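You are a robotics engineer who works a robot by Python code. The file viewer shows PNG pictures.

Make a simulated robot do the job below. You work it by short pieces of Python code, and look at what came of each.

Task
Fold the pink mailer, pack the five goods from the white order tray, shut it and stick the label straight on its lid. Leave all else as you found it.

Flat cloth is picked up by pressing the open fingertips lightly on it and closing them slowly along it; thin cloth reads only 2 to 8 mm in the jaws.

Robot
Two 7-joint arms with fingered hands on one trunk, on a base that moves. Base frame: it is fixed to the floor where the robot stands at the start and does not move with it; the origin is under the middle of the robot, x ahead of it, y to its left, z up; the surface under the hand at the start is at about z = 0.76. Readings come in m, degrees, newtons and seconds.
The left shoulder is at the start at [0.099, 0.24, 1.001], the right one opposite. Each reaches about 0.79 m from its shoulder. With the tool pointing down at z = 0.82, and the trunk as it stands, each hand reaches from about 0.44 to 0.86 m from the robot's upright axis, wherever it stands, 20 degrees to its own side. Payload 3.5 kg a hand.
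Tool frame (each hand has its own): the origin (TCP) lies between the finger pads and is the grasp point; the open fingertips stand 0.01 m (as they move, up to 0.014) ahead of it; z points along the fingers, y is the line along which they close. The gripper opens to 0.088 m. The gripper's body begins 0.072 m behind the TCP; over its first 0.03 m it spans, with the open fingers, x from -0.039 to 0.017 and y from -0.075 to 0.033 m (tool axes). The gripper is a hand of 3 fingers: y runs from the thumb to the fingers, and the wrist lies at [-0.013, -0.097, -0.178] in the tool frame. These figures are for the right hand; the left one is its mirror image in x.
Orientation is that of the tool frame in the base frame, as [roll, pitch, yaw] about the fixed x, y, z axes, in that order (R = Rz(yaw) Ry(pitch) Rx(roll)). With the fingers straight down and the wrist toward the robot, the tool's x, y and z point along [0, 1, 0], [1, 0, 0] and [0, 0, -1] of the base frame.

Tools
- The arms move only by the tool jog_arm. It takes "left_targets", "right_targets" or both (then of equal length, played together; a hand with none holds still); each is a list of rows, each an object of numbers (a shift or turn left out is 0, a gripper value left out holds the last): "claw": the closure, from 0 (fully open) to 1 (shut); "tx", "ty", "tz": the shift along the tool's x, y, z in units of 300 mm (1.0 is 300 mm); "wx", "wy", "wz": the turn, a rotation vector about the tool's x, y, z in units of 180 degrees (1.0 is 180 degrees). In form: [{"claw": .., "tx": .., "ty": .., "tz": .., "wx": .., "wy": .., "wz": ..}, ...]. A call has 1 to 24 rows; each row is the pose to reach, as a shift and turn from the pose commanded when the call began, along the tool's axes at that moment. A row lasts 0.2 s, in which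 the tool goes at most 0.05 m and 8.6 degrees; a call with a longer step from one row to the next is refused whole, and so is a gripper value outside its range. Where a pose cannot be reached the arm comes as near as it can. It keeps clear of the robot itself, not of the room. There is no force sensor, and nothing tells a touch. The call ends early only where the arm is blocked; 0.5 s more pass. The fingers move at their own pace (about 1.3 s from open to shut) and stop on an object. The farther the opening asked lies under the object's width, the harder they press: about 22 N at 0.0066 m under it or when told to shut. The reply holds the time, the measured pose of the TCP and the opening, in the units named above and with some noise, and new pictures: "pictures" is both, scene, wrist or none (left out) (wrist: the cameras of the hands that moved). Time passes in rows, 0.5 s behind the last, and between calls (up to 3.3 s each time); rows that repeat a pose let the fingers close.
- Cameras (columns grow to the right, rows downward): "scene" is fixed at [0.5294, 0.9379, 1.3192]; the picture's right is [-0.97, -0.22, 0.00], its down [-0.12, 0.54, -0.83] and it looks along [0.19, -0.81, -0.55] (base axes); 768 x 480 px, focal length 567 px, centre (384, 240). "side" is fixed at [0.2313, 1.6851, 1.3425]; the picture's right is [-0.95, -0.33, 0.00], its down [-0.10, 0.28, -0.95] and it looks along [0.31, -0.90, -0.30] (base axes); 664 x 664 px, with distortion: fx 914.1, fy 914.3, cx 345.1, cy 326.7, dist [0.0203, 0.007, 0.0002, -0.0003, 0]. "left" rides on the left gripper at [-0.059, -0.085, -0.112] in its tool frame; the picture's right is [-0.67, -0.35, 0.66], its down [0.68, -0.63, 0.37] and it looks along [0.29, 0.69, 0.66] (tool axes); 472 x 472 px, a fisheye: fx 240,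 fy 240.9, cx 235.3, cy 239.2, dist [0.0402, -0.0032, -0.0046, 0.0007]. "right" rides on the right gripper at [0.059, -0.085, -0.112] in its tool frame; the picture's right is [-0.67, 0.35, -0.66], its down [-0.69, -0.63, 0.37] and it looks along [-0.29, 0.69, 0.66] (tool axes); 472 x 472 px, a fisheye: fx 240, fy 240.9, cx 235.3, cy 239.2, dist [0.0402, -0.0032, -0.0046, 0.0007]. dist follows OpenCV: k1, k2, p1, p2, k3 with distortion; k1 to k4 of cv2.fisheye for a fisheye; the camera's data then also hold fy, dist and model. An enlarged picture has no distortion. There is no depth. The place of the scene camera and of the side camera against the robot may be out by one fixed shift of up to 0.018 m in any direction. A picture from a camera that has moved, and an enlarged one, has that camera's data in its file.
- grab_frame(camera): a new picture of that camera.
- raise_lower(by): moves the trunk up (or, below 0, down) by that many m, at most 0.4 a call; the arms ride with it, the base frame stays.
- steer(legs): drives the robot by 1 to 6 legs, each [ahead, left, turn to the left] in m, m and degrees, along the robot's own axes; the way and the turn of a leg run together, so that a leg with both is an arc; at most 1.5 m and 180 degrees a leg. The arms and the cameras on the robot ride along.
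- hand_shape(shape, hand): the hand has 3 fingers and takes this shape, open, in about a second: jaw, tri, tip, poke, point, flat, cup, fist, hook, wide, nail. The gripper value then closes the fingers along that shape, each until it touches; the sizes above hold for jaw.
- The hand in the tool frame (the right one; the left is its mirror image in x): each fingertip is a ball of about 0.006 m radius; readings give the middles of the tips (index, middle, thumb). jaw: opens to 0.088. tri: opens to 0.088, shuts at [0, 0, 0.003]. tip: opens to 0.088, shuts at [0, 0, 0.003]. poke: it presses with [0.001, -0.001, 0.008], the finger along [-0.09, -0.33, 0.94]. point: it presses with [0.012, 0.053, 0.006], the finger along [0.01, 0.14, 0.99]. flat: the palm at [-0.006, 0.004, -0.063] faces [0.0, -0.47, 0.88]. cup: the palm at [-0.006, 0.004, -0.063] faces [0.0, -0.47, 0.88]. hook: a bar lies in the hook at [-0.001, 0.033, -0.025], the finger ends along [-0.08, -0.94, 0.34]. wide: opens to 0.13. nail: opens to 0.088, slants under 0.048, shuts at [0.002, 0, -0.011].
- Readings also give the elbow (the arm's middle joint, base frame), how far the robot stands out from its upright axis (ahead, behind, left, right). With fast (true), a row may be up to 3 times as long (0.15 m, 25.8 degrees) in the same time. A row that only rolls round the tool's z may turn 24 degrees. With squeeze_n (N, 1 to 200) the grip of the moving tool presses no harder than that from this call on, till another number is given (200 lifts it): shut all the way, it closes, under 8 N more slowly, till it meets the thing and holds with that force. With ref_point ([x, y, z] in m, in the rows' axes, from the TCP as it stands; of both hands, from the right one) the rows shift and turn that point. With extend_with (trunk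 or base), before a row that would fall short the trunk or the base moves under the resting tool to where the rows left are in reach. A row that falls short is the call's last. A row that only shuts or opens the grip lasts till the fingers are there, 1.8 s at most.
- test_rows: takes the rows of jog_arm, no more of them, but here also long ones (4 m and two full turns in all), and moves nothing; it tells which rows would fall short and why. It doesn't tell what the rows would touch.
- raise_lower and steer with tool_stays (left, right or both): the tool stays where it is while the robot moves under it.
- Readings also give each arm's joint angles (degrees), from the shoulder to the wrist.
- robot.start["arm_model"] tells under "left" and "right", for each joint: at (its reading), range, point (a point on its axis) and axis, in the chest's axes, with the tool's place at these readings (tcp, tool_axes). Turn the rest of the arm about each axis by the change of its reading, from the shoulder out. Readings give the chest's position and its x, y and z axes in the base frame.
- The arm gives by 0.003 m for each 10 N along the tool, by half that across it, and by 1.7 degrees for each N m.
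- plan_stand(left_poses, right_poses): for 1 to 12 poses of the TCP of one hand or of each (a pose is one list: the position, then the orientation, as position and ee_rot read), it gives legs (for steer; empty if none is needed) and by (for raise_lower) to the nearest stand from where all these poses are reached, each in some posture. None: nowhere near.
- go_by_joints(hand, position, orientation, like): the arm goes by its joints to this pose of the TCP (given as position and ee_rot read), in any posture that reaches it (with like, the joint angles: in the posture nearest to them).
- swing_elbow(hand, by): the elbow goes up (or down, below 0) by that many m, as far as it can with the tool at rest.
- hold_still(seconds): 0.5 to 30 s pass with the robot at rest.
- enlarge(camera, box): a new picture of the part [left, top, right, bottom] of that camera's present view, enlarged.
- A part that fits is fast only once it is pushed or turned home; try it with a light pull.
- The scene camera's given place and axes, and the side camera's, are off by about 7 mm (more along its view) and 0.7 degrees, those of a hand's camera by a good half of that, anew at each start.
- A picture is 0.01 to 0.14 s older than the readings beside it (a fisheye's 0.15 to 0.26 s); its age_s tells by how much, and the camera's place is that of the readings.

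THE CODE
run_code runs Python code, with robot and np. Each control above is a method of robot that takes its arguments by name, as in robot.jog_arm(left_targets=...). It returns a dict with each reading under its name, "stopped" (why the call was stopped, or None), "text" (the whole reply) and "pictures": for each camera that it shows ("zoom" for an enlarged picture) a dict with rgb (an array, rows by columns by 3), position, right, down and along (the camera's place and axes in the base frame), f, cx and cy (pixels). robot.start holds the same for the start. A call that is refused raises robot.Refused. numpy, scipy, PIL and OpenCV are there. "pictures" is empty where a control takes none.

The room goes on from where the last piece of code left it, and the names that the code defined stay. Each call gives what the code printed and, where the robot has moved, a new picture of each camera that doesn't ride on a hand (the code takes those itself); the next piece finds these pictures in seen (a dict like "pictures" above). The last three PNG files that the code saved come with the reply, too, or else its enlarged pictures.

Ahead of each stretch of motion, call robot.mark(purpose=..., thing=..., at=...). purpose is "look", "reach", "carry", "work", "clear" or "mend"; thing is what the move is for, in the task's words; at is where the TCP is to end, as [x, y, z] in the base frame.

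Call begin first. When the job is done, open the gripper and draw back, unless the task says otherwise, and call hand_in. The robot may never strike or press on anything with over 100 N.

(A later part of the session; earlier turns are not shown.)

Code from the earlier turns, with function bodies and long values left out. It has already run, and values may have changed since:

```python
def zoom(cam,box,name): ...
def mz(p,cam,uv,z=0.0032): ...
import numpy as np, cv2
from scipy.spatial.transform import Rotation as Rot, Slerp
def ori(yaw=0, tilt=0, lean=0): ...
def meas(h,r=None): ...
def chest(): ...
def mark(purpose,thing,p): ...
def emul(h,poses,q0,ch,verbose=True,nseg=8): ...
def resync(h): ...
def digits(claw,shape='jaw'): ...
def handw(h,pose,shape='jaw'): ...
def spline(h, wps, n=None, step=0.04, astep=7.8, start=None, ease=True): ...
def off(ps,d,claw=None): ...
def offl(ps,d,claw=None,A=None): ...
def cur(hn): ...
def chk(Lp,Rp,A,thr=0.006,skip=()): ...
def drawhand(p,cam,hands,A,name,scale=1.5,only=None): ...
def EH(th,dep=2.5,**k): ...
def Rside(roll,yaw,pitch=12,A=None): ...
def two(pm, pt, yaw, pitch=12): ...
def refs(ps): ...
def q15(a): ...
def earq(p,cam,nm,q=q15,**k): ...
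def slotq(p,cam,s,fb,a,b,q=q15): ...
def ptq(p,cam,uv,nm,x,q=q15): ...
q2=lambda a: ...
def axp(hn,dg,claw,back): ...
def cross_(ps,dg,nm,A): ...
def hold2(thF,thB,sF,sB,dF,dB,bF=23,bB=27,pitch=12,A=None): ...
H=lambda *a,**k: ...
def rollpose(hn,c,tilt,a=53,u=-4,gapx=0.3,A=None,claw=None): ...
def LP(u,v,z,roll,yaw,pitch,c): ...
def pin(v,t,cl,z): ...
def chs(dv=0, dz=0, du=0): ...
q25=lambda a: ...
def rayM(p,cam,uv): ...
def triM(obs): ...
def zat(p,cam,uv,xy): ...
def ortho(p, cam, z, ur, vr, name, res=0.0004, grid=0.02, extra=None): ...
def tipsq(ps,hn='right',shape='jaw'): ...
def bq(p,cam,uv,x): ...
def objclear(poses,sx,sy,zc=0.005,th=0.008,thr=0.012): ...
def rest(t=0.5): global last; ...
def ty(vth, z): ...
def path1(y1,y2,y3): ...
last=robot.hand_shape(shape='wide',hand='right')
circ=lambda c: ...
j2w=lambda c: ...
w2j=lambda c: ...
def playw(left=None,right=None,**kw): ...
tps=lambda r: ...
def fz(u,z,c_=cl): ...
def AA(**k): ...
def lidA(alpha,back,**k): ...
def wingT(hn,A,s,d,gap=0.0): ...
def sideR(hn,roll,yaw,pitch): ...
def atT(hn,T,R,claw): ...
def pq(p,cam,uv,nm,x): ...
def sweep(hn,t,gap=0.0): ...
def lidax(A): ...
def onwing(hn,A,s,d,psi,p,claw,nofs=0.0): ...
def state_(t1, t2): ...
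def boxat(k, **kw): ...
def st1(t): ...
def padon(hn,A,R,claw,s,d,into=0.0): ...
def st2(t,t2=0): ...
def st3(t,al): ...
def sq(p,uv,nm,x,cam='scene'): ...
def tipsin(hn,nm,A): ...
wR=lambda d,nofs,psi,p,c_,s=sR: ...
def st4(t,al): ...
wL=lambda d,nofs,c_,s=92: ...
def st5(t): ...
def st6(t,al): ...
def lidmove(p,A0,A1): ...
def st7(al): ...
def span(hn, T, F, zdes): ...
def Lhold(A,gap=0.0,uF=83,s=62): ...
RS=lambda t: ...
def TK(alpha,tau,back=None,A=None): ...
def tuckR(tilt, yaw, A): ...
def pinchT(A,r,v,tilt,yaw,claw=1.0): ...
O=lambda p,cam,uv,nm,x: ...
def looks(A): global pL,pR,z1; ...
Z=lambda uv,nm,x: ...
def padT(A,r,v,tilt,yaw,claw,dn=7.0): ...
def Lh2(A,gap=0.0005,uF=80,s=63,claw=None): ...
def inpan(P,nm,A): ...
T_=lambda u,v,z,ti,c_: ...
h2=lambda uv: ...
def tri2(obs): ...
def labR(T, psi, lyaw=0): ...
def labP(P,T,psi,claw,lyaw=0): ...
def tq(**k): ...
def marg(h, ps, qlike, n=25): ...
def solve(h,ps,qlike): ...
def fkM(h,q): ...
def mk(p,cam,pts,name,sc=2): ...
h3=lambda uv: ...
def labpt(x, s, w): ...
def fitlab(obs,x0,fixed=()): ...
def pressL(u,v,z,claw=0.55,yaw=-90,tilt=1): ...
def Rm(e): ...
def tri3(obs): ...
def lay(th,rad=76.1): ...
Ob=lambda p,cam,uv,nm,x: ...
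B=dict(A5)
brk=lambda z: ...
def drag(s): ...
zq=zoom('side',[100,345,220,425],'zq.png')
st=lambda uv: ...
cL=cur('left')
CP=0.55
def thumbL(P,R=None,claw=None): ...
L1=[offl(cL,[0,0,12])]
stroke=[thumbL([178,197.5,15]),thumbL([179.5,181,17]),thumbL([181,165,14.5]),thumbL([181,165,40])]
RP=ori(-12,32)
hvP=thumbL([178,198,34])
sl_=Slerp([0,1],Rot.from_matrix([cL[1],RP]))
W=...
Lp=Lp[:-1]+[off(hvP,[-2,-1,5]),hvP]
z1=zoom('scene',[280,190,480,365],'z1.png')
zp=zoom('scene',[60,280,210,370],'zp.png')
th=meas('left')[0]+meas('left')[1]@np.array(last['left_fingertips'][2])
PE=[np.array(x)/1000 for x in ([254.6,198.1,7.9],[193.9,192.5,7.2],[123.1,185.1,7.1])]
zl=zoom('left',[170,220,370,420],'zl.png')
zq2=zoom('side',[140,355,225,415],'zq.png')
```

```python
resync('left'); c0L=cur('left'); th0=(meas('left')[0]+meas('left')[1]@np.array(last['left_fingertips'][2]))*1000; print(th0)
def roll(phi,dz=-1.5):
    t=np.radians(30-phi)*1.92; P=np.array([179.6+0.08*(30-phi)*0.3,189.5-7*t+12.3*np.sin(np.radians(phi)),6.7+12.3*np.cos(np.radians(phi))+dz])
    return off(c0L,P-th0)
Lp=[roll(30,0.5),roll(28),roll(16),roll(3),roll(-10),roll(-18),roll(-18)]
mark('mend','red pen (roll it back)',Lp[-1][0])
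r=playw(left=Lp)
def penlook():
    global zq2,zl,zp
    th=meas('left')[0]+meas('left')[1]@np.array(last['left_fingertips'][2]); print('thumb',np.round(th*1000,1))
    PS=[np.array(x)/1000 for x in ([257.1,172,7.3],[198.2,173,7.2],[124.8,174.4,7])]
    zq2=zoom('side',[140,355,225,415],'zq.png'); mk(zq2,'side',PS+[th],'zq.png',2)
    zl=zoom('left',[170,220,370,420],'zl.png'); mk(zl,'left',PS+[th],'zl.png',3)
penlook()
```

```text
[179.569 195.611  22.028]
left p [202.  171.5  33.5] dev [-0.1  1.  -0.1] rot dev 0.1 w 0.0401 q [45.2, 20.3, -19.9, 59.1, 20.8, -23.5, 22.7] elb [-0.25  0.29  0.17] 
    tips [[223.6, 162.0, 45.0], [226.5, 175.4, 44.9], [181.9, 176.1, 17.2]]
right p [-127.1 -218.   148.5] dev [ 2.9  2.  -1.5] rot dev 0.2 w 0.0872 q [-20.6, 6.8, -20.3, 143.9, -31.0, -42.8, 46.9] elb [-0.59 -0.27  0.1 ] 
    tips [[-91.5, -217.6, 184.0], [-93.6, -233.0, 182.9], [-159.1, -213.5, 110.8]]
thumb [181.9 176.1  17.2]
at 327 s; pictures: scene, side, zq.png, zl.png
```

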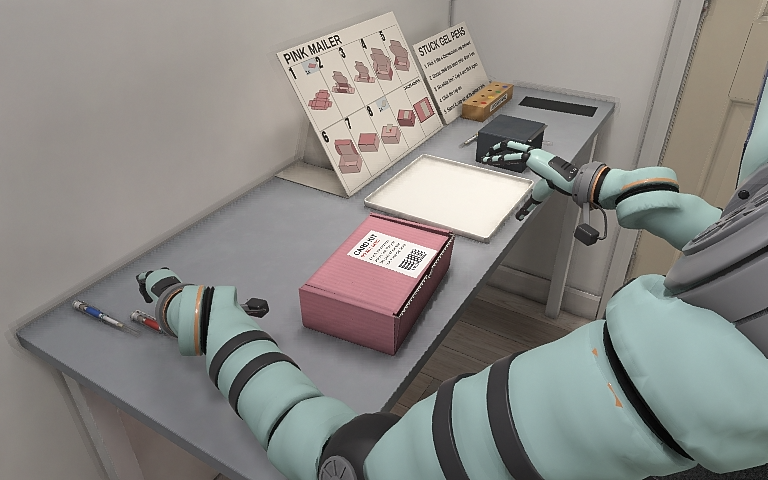

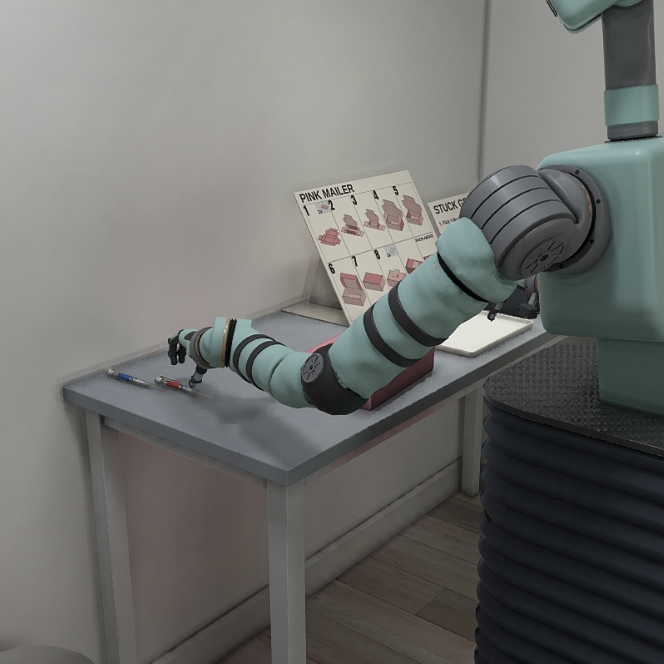

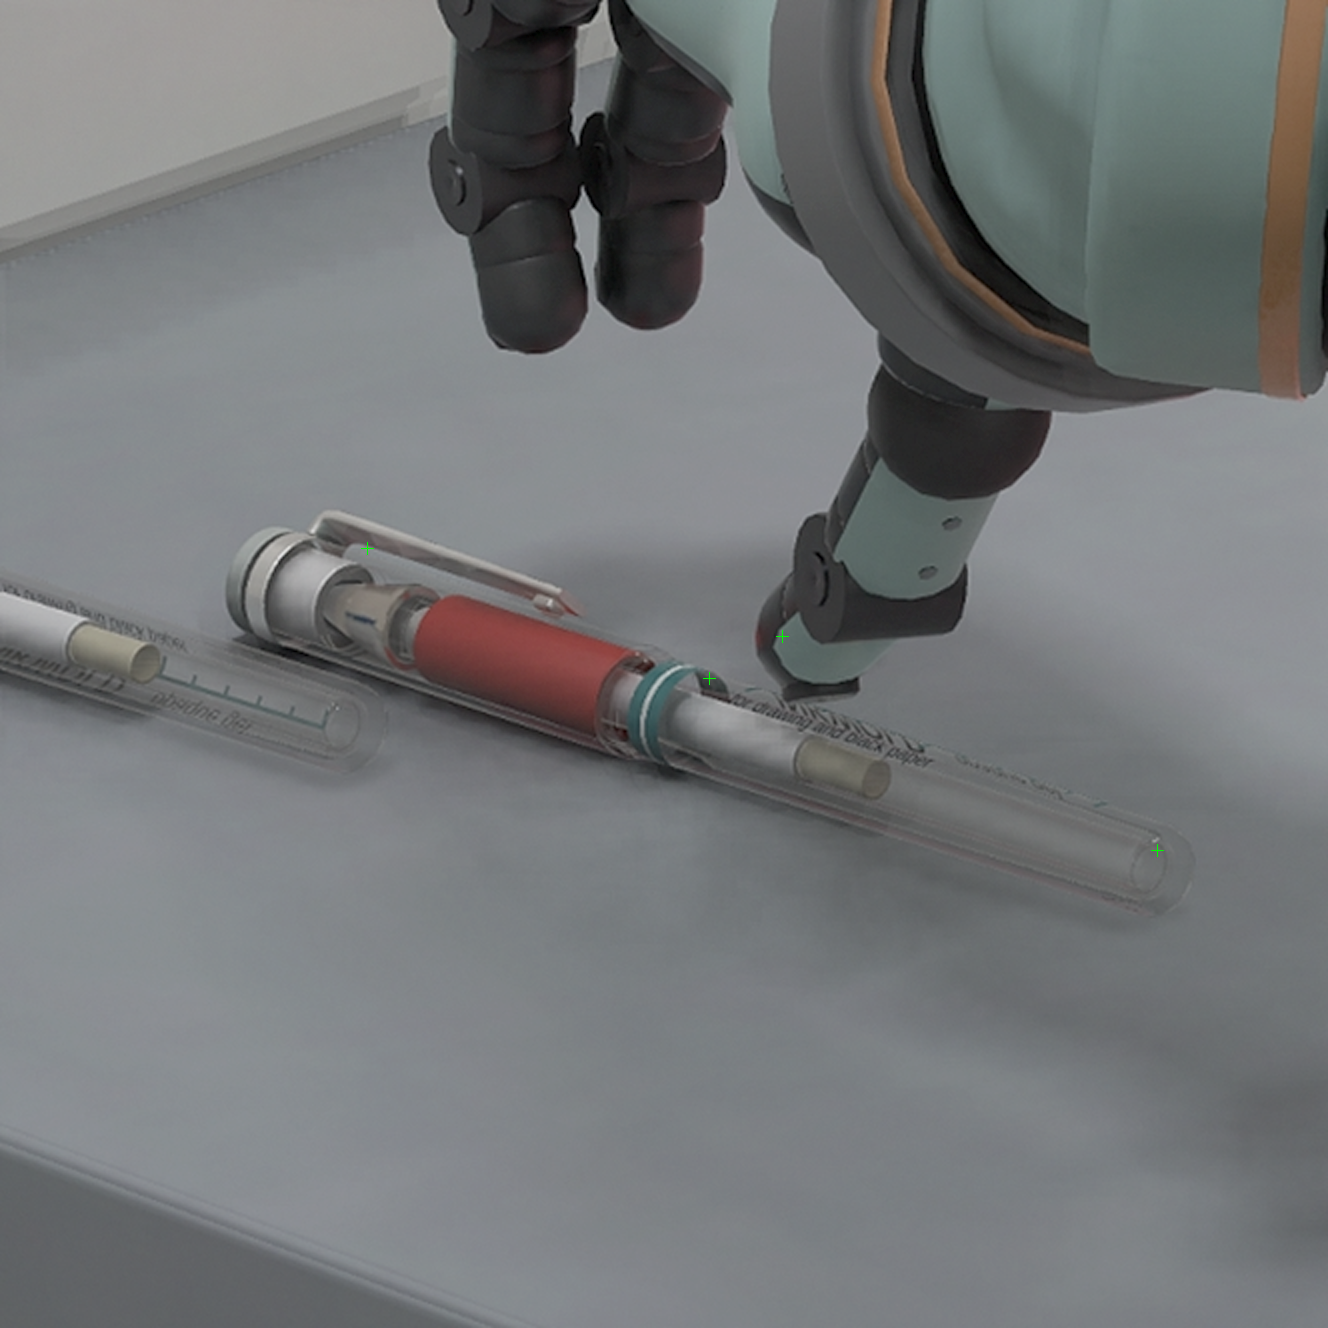

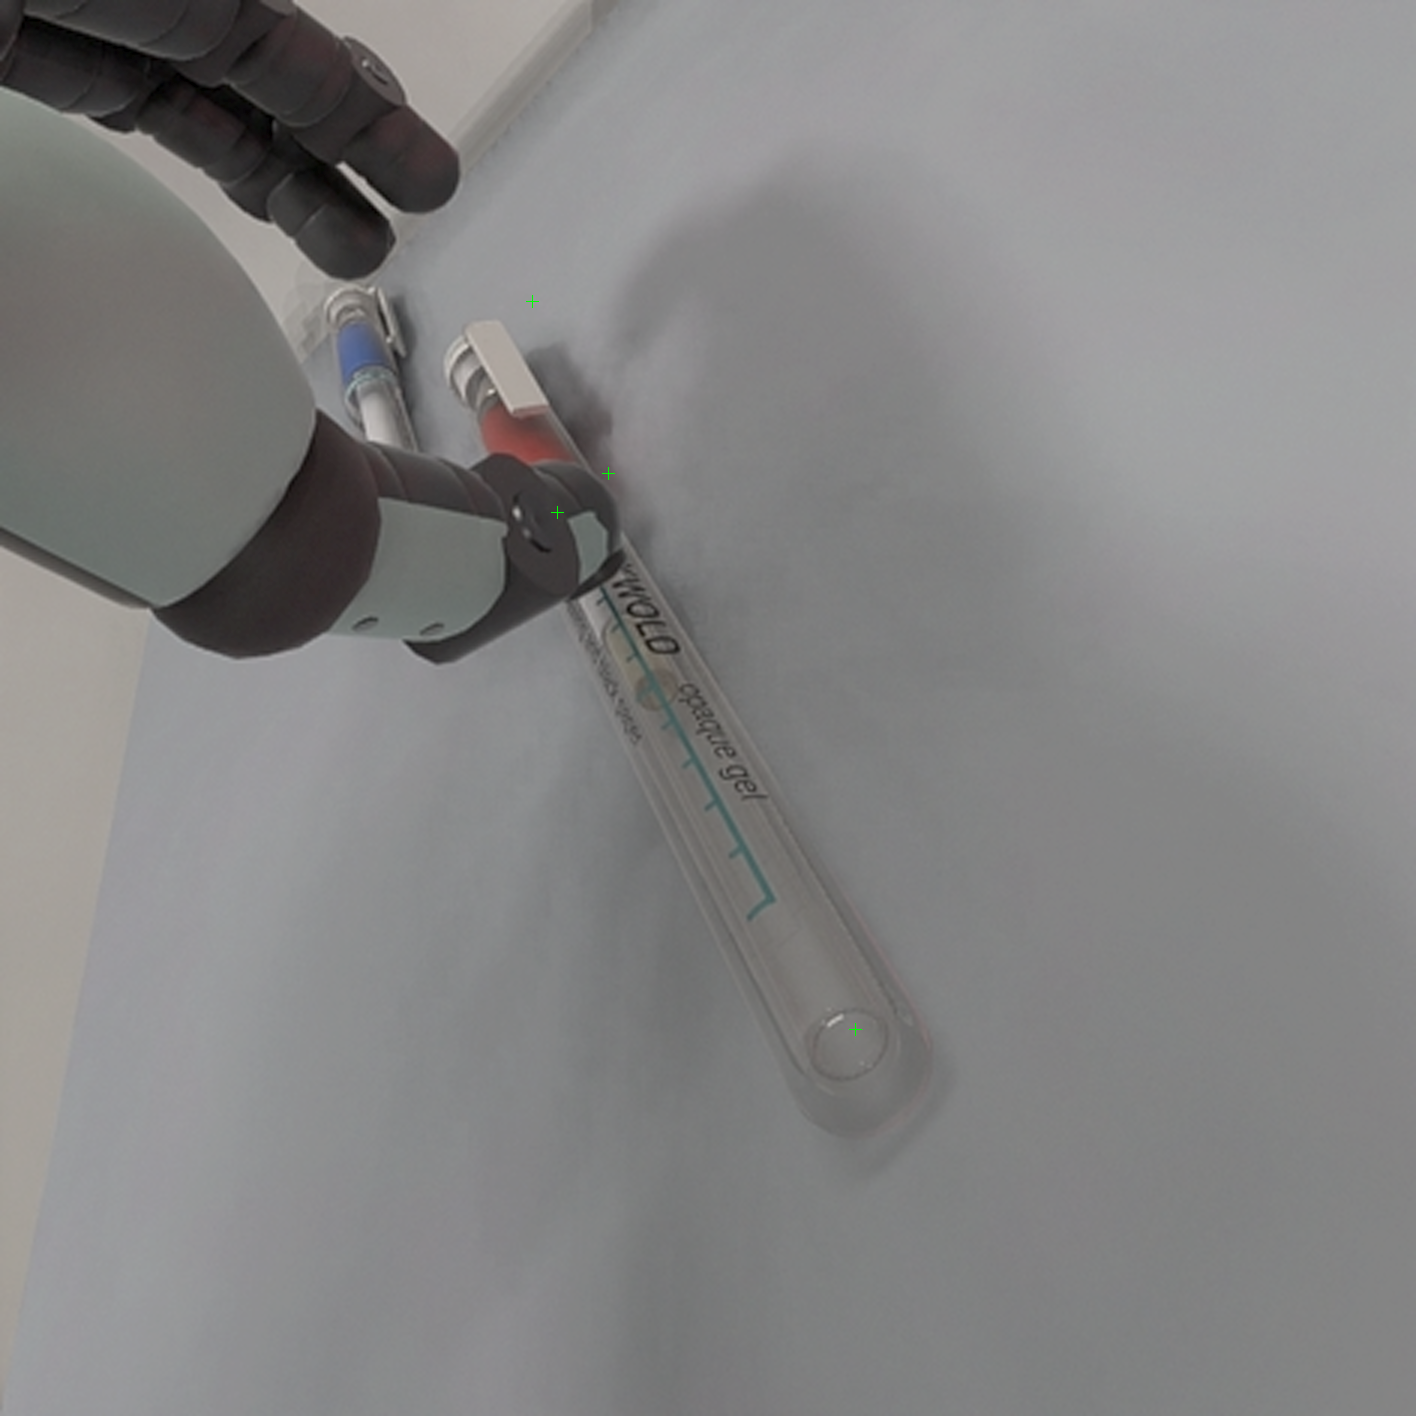

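```python
zk=zoom('left',[212,255,262,305],'zk.png'); mk(zk,'left',[],'zk.png',3)
zp=zoom('scene',[62,285,182,345],'zp.png'); mk(zp,'scene',[],'zp.png',2)
```

```text
at 327 s; pictures: zk.png, zp.png
```

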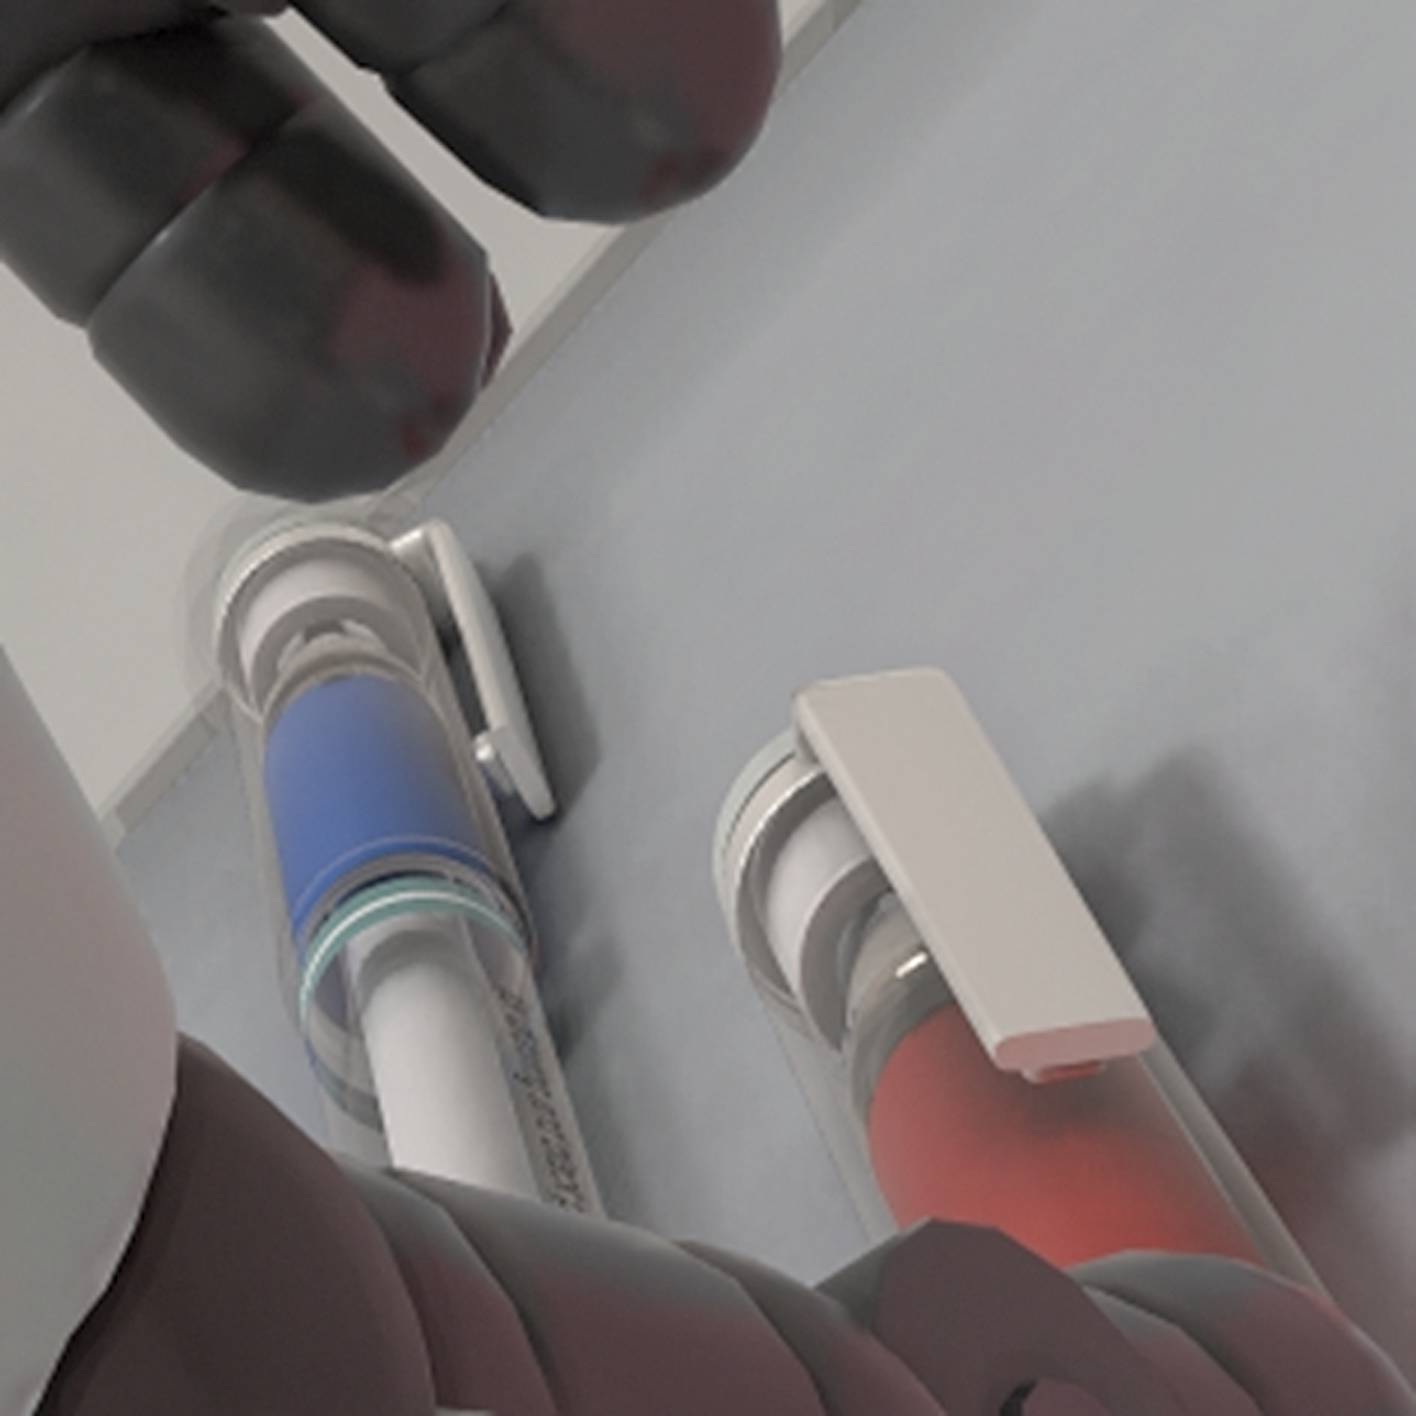

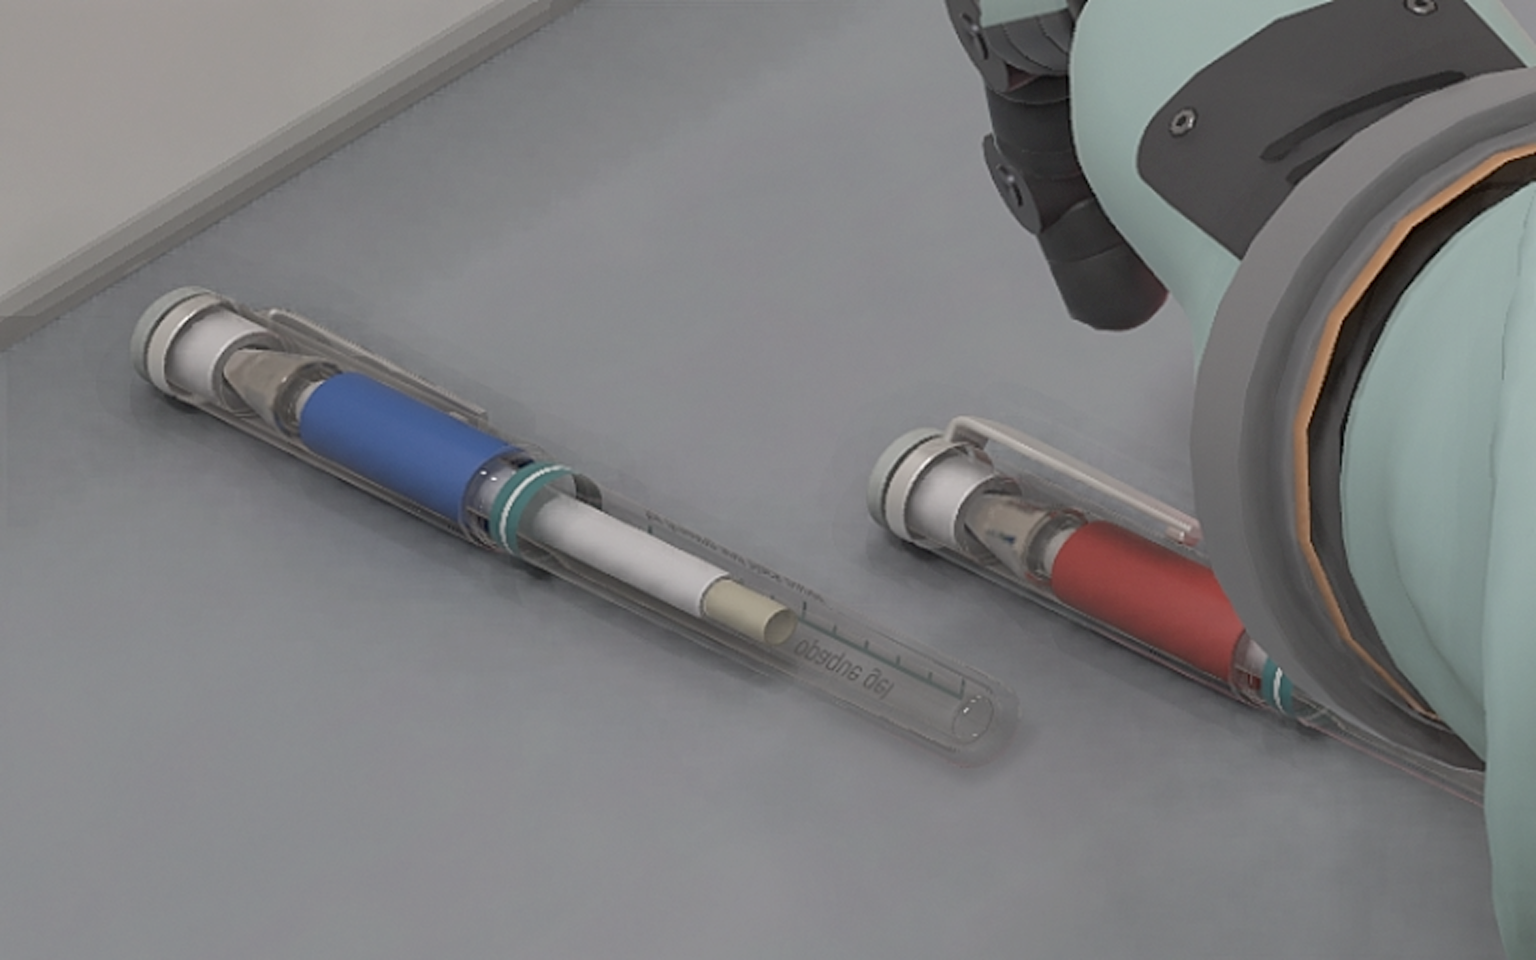

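```python
Lp=[roll(-26,-1.6),roll(-34,-1.7),roll(-41,-1.7),roll(-45,-1.6),roll(-45,-1.6)]
mark('mend','red pen (roll it back)',Lp[-1][0])
r=playw(left=Lp)
penlook()
zp=zoom('scene',[62,285,182,345],'zp.png'); mk(zp,'scene',[],'zp.png',2)
```

```text
left p [202.7 161.3  30.9] dev [-0.1  2.   0.4] rot dev 0.1 w 0.0404 q [45.6, 18.4, -19.0, 58.0, 18.6, -23.3, 22.9] elb [-0.25  0.29  0.17] 
    tips [[224.3, 151.8, 42.4], [227.1, 165.2, 42.3], [181.7, 165.0, 14.5]]
right p [-127.1 -218.   148.5] dev [ 2.9  2.  -1.5] rot dev 0.2 w 0.0872 q [-20.6, 6.8, -20.3, 143.9, -31.0, -42.8, 46.9] elb [-0.59 -0.27  0.1 ] 
    tips [[-91.5, -217.6, 184.0], [-93.6, -233.0, 182.9], [-159.1, -213.5, 110.8]]
thumb [181.7 165.   14.5]
at 329 s; pictures: scene, side, zq.png, zl.png, zp.png
```

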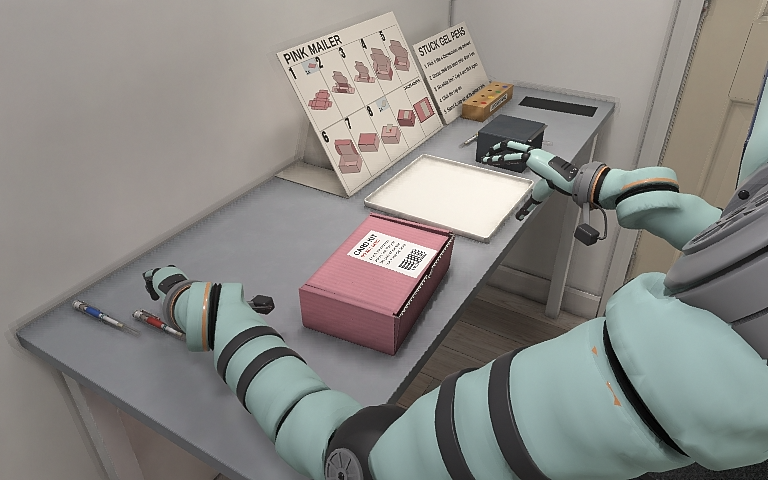

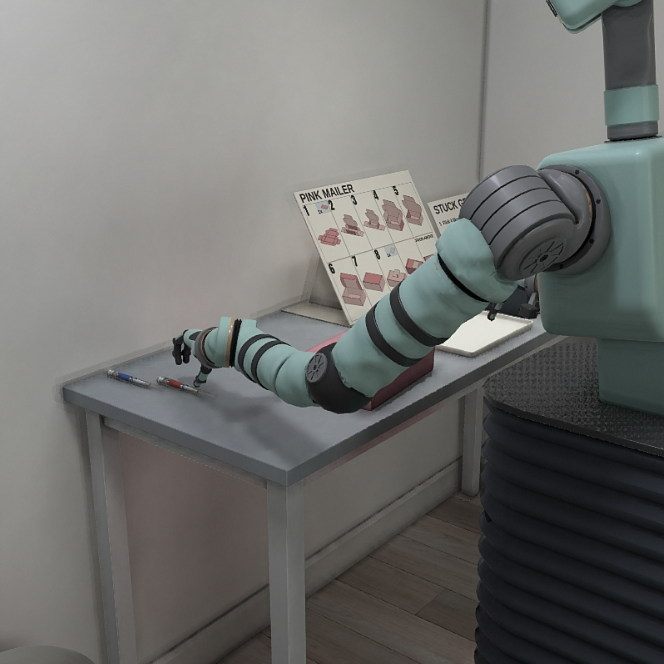

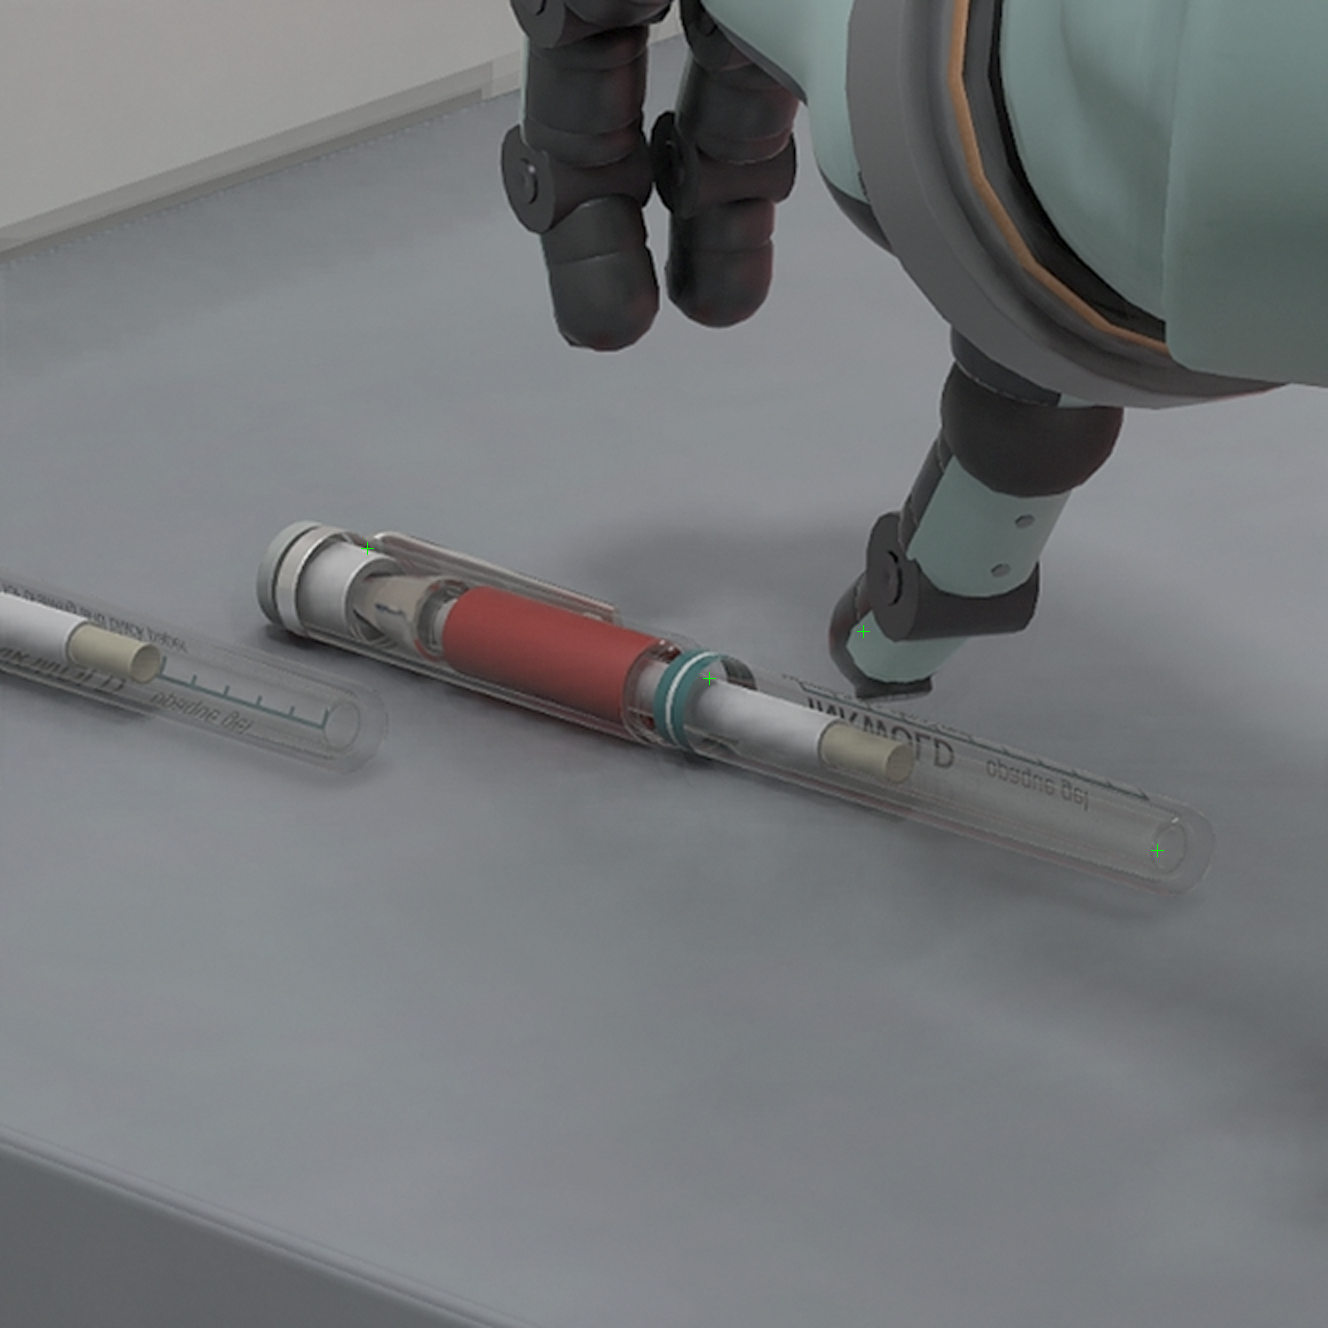

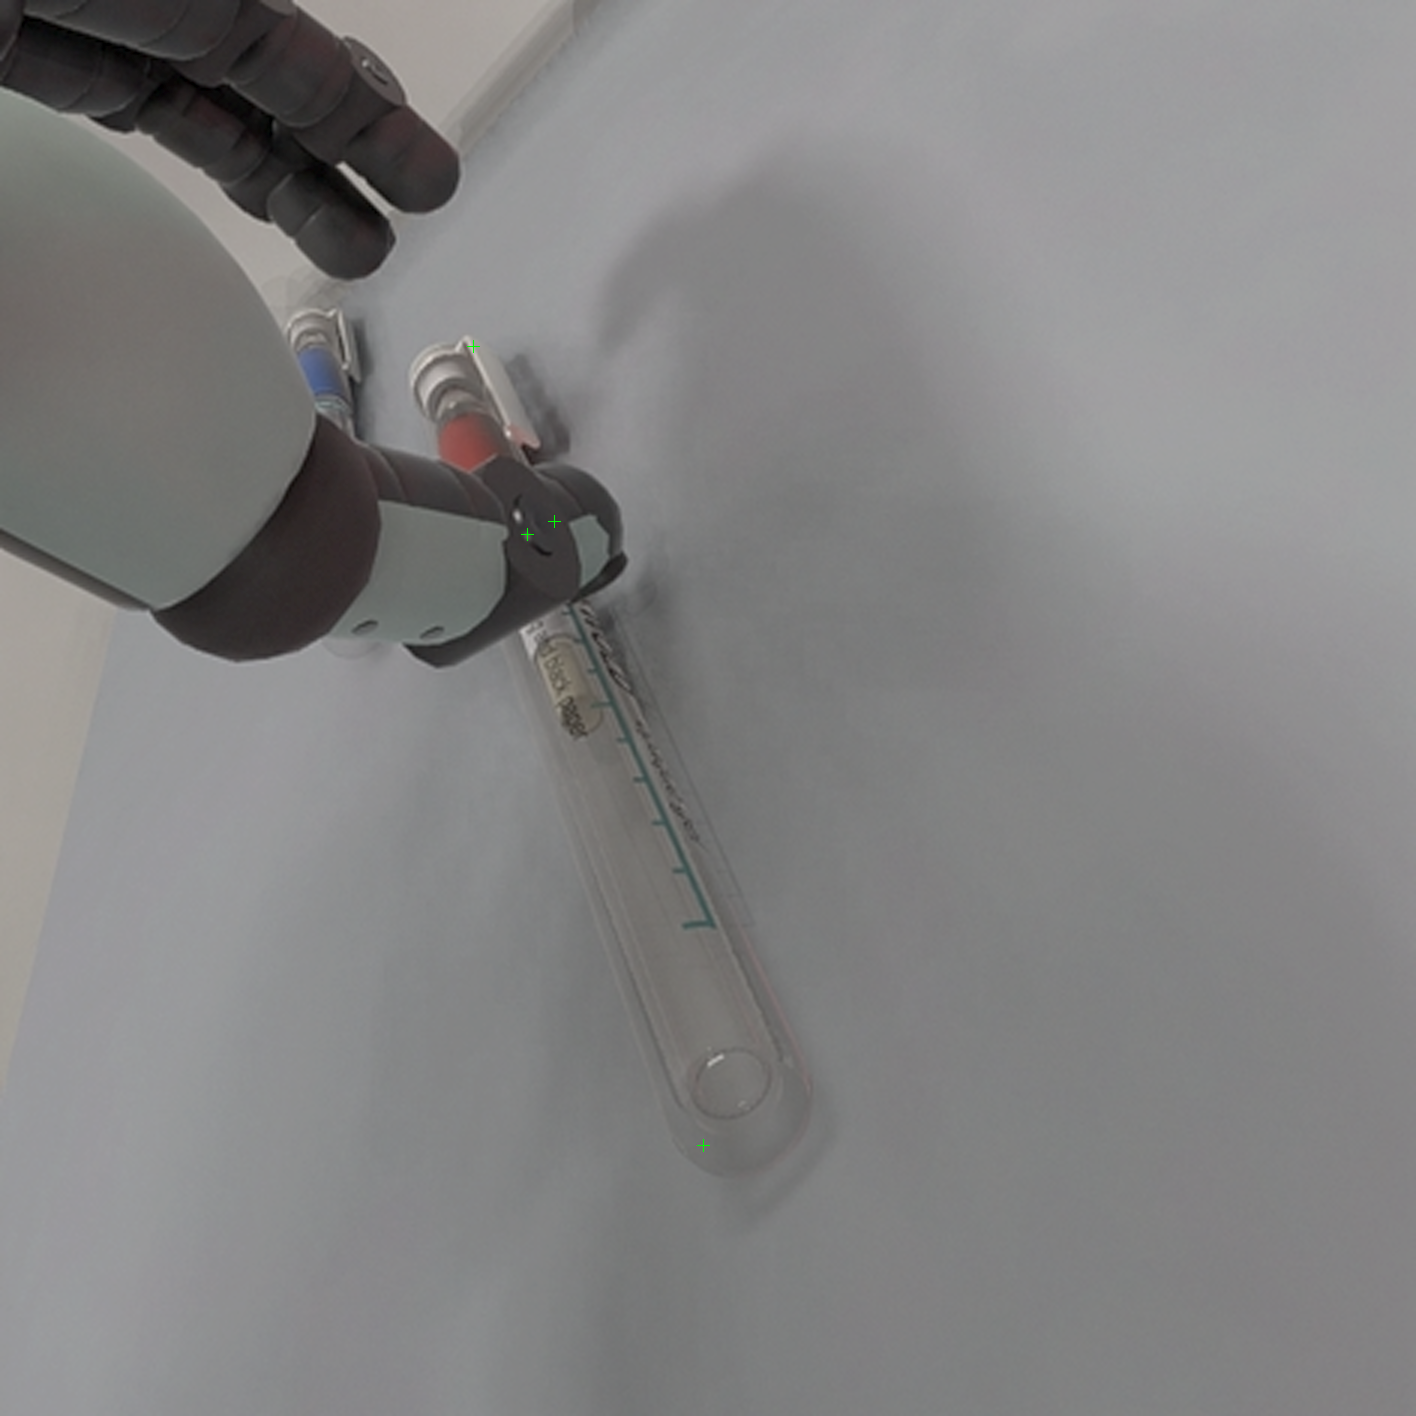

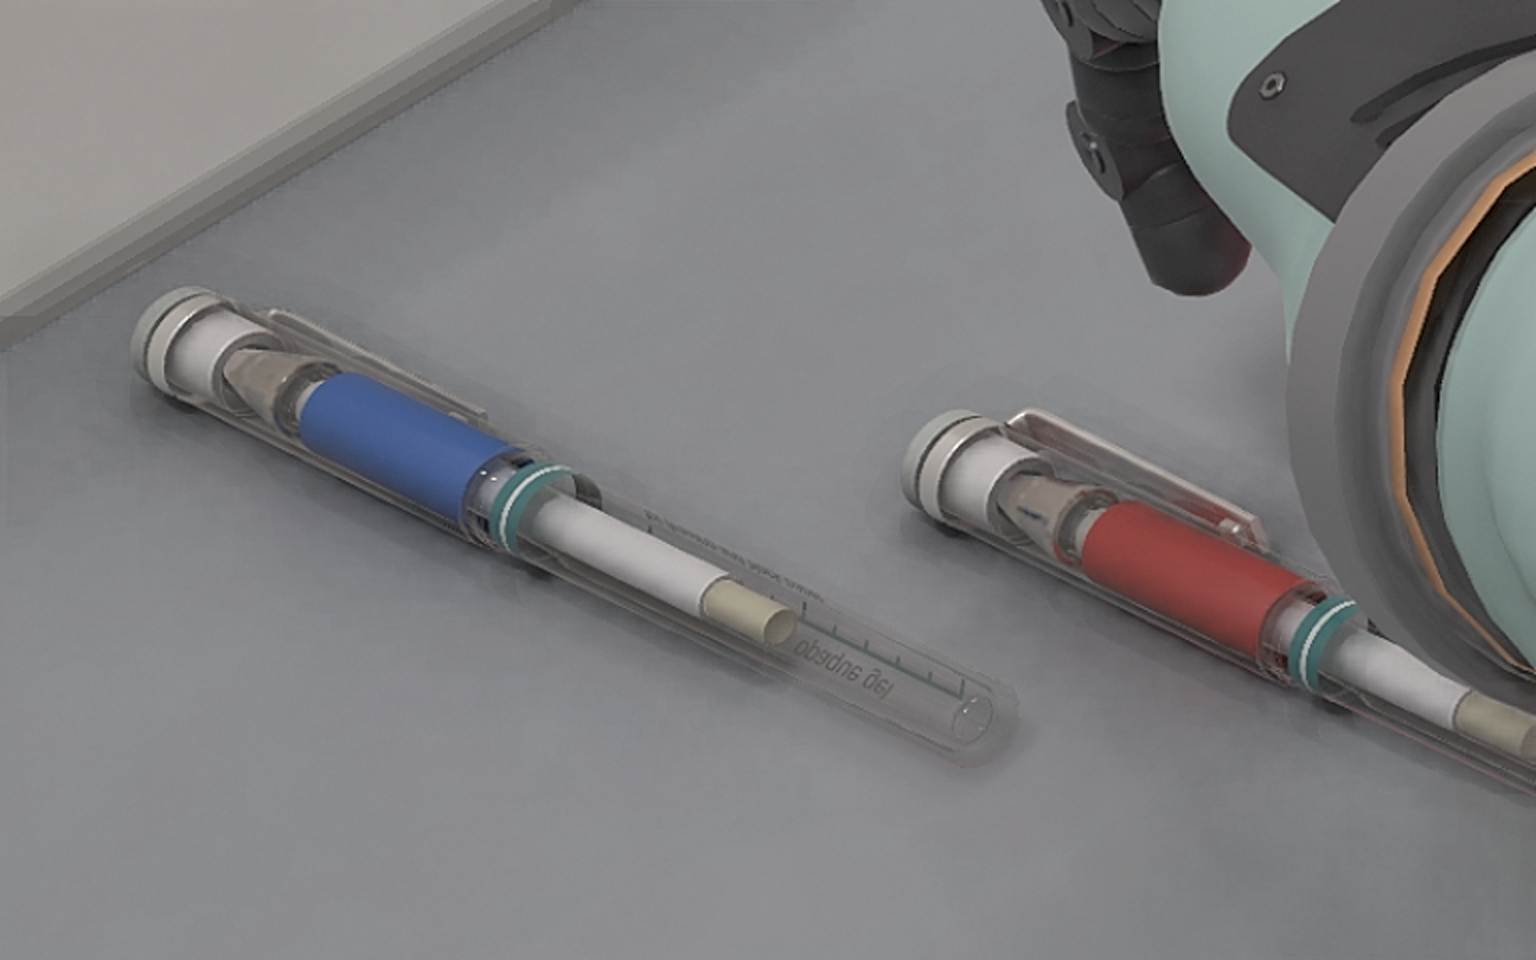

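```python
import inspect
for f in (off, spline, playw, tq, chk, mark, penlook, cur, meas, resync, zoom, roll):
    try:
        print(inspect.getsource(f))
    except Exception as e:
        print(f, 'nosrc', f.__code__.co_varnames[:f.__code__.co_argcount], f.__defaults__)
print(cur('left'))
print(meas('left'))
print(last.get('text'))
```

```text
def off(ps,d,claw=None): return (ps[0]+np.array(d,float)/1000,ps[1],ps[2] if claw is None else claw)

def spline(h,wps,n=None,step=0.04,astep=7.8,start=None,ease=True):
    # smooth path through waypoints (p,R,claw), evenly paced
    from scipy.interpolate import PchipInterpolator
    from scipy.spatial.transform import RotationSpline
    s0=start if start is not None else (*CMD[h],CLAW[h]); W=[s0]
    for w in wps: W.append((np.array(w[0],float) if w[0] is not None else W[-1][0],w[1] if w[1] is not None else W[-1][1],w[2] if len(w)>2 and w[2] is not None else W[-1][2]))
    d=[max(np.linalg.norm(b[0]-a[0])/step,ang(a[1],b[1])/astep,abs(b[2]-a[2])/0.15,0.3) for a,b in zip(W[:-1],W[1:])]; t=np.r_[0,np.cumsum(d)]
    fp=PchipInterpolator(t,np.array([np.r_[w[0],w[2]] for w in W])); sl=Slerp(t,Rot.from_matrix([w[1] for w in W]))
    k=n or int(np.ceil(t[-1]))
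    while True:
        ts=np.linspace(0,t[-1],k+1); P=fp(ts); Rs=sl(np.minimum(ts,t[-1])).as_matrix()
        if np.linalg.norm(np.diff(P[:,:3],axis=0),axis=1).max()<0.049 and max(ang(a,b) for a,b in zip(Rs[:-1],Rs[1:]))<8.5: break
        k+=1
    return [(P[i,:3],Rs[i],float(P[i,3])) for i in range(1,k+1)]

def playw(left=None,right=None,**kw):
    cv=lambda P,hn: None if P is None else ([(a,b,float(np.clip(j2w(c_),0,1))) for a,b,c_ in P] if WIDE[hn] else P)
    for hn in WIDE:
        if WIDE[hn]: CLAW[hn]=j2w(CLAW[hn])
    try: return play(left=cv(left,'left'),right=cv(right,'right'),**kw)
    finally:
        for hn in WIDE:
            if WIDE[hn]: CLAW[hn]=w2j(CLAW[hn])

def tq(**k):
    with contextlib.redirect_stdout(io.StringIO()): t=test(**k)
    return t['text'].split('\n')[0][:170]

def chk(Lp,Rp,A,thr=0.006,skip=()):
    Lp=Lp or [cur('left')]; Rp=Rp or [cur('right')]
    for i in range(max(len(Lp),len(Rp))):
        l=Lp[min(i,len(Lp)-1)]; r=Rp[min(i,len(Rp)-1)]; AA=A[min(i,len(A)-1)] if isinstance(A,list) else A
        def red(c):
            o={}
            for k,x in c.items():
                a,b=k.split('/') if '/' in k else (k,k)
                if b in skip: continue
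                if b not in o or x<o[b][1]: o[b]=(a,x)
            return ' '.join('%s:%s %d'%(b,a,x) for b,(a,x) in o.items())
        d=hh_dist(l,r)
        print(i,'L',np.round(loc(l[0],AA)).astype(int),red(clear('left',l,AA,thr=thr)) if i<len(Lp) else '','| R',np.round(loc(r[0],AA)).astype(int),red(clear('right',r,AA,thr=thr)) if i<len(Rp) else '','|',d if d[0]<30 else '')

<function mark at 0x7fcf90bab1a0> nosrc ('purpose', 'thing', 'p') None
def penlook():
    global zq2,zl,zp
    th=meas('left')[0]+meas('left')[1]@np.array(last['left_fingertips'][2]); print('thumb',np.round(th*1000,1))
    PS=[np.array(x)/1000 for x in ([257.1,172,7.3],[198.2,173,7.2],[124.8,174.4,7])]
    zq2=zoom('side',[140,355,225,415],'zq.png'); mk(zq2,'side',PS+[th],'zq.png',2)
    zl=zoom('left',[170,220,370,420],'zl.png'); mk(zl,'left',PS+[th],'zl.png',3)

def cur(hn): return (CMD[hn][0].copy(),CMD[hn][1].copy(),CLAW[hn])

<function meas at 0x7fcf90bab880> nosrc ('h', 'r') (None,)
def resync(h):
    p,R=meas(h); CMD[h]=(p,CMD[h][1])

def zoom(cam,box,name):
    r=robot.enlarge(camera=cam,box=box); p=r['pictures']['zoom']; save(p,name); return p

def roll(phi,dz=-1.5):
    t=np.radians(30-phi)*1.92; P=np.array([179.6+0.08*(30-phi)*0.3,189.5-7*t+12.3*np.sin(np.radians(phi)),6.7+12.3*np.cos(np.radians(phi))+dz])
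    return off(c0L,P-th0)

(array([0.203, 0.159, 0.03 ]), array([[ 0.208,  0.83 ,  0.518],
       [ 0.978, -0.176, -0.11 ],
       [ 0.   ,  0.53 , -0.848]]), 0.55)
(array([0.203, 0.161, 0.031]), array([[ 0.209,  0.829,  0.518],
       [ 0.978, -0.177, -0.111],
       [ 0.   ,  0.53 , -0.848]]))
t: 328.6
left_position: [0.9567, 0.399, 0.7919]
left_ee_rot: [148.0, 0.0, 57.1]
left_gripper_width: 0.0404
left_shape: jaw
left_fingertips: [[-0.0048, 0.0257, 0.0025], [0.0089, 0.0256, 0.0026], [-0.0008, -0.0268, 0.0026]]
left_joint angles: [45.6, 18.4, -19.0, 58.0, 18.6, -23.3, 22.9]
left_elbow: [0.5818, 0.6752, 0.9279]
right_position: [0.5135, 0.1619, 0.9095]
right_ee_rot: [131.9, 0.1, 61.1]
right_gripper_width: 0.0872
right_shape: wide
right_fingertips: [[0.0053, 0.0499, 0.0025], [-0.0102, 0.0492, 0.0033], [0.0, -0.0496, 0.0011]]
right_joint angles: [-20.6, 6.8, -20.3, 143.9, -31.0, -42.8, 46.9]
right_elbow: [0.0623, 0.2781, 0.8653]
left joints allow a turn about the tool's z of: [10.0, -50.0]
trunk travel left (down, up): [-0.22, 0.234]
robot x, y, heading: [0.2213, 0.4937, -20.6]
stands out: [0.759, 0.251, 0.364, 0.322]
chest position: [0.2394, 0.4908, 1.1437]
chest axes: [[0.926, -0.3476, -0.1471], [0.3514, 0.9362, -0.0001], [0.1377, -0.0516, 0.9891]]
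at 329 s; pictures: none, as the robot has not moved
```

```python
c=cur('left')
w1=off(c,(0,-3,10)); w2=off(c,(-4,-1,45),0.45); w3=(np.array([0.14,0.20,0.13]),c[1],0.1); w4=(np.array([0.08,0.22,0.17]),c[1],0.0)
P1=[off(c,(0,-1.5,3)),w1]
P2=spline('left',[w2,w3,w4],start=w1,step=0.035)
Lp=P1+P2
for p in Lp: print(np.round(p[0]*1000,1),round(p[2],2))
print(tq(left=Lp))
chk(Lp,None,B,thr=0.02)
penlook()
```

```text
[202.8 157.7  33.5] 0.55
[202.8 156.2  40.5] 0.55
[199.1 158.1  74. ] 0.46
[185.1 168.8  97.1] 0.32
[159.9 188.  116. ] 0.18
[134.2 202.6 134.5] 0.08
[108.2 212.5 152.7] 0.03
[ 80. 220. 170.] 0.0
every row is in reach
0 L [246 182  33] table:th_tip 11 | R [-137 -145  150]  | 
1 L [246 180  40] table:th_tip 18 | R [-137 -145  150]  | 
2 L [242 183  74]  | R [-137 -145  150]  | 
3 L [230 195  97]  | R [-137 -145  150]  | 
4 L [208 218 116]  | R [-137 -145  150]  | 
5 L [185 236 134]  | R [-137 -145  150]  | 
6 L [160 250 153]  | R [-137 -145  150]  | 
7 L [133 261 170]  | R [-137 -145  150]  | 
thumb [181.7 165.   14.5]
at 329 s; pictures: scene, side, zq.png, zl.png
```

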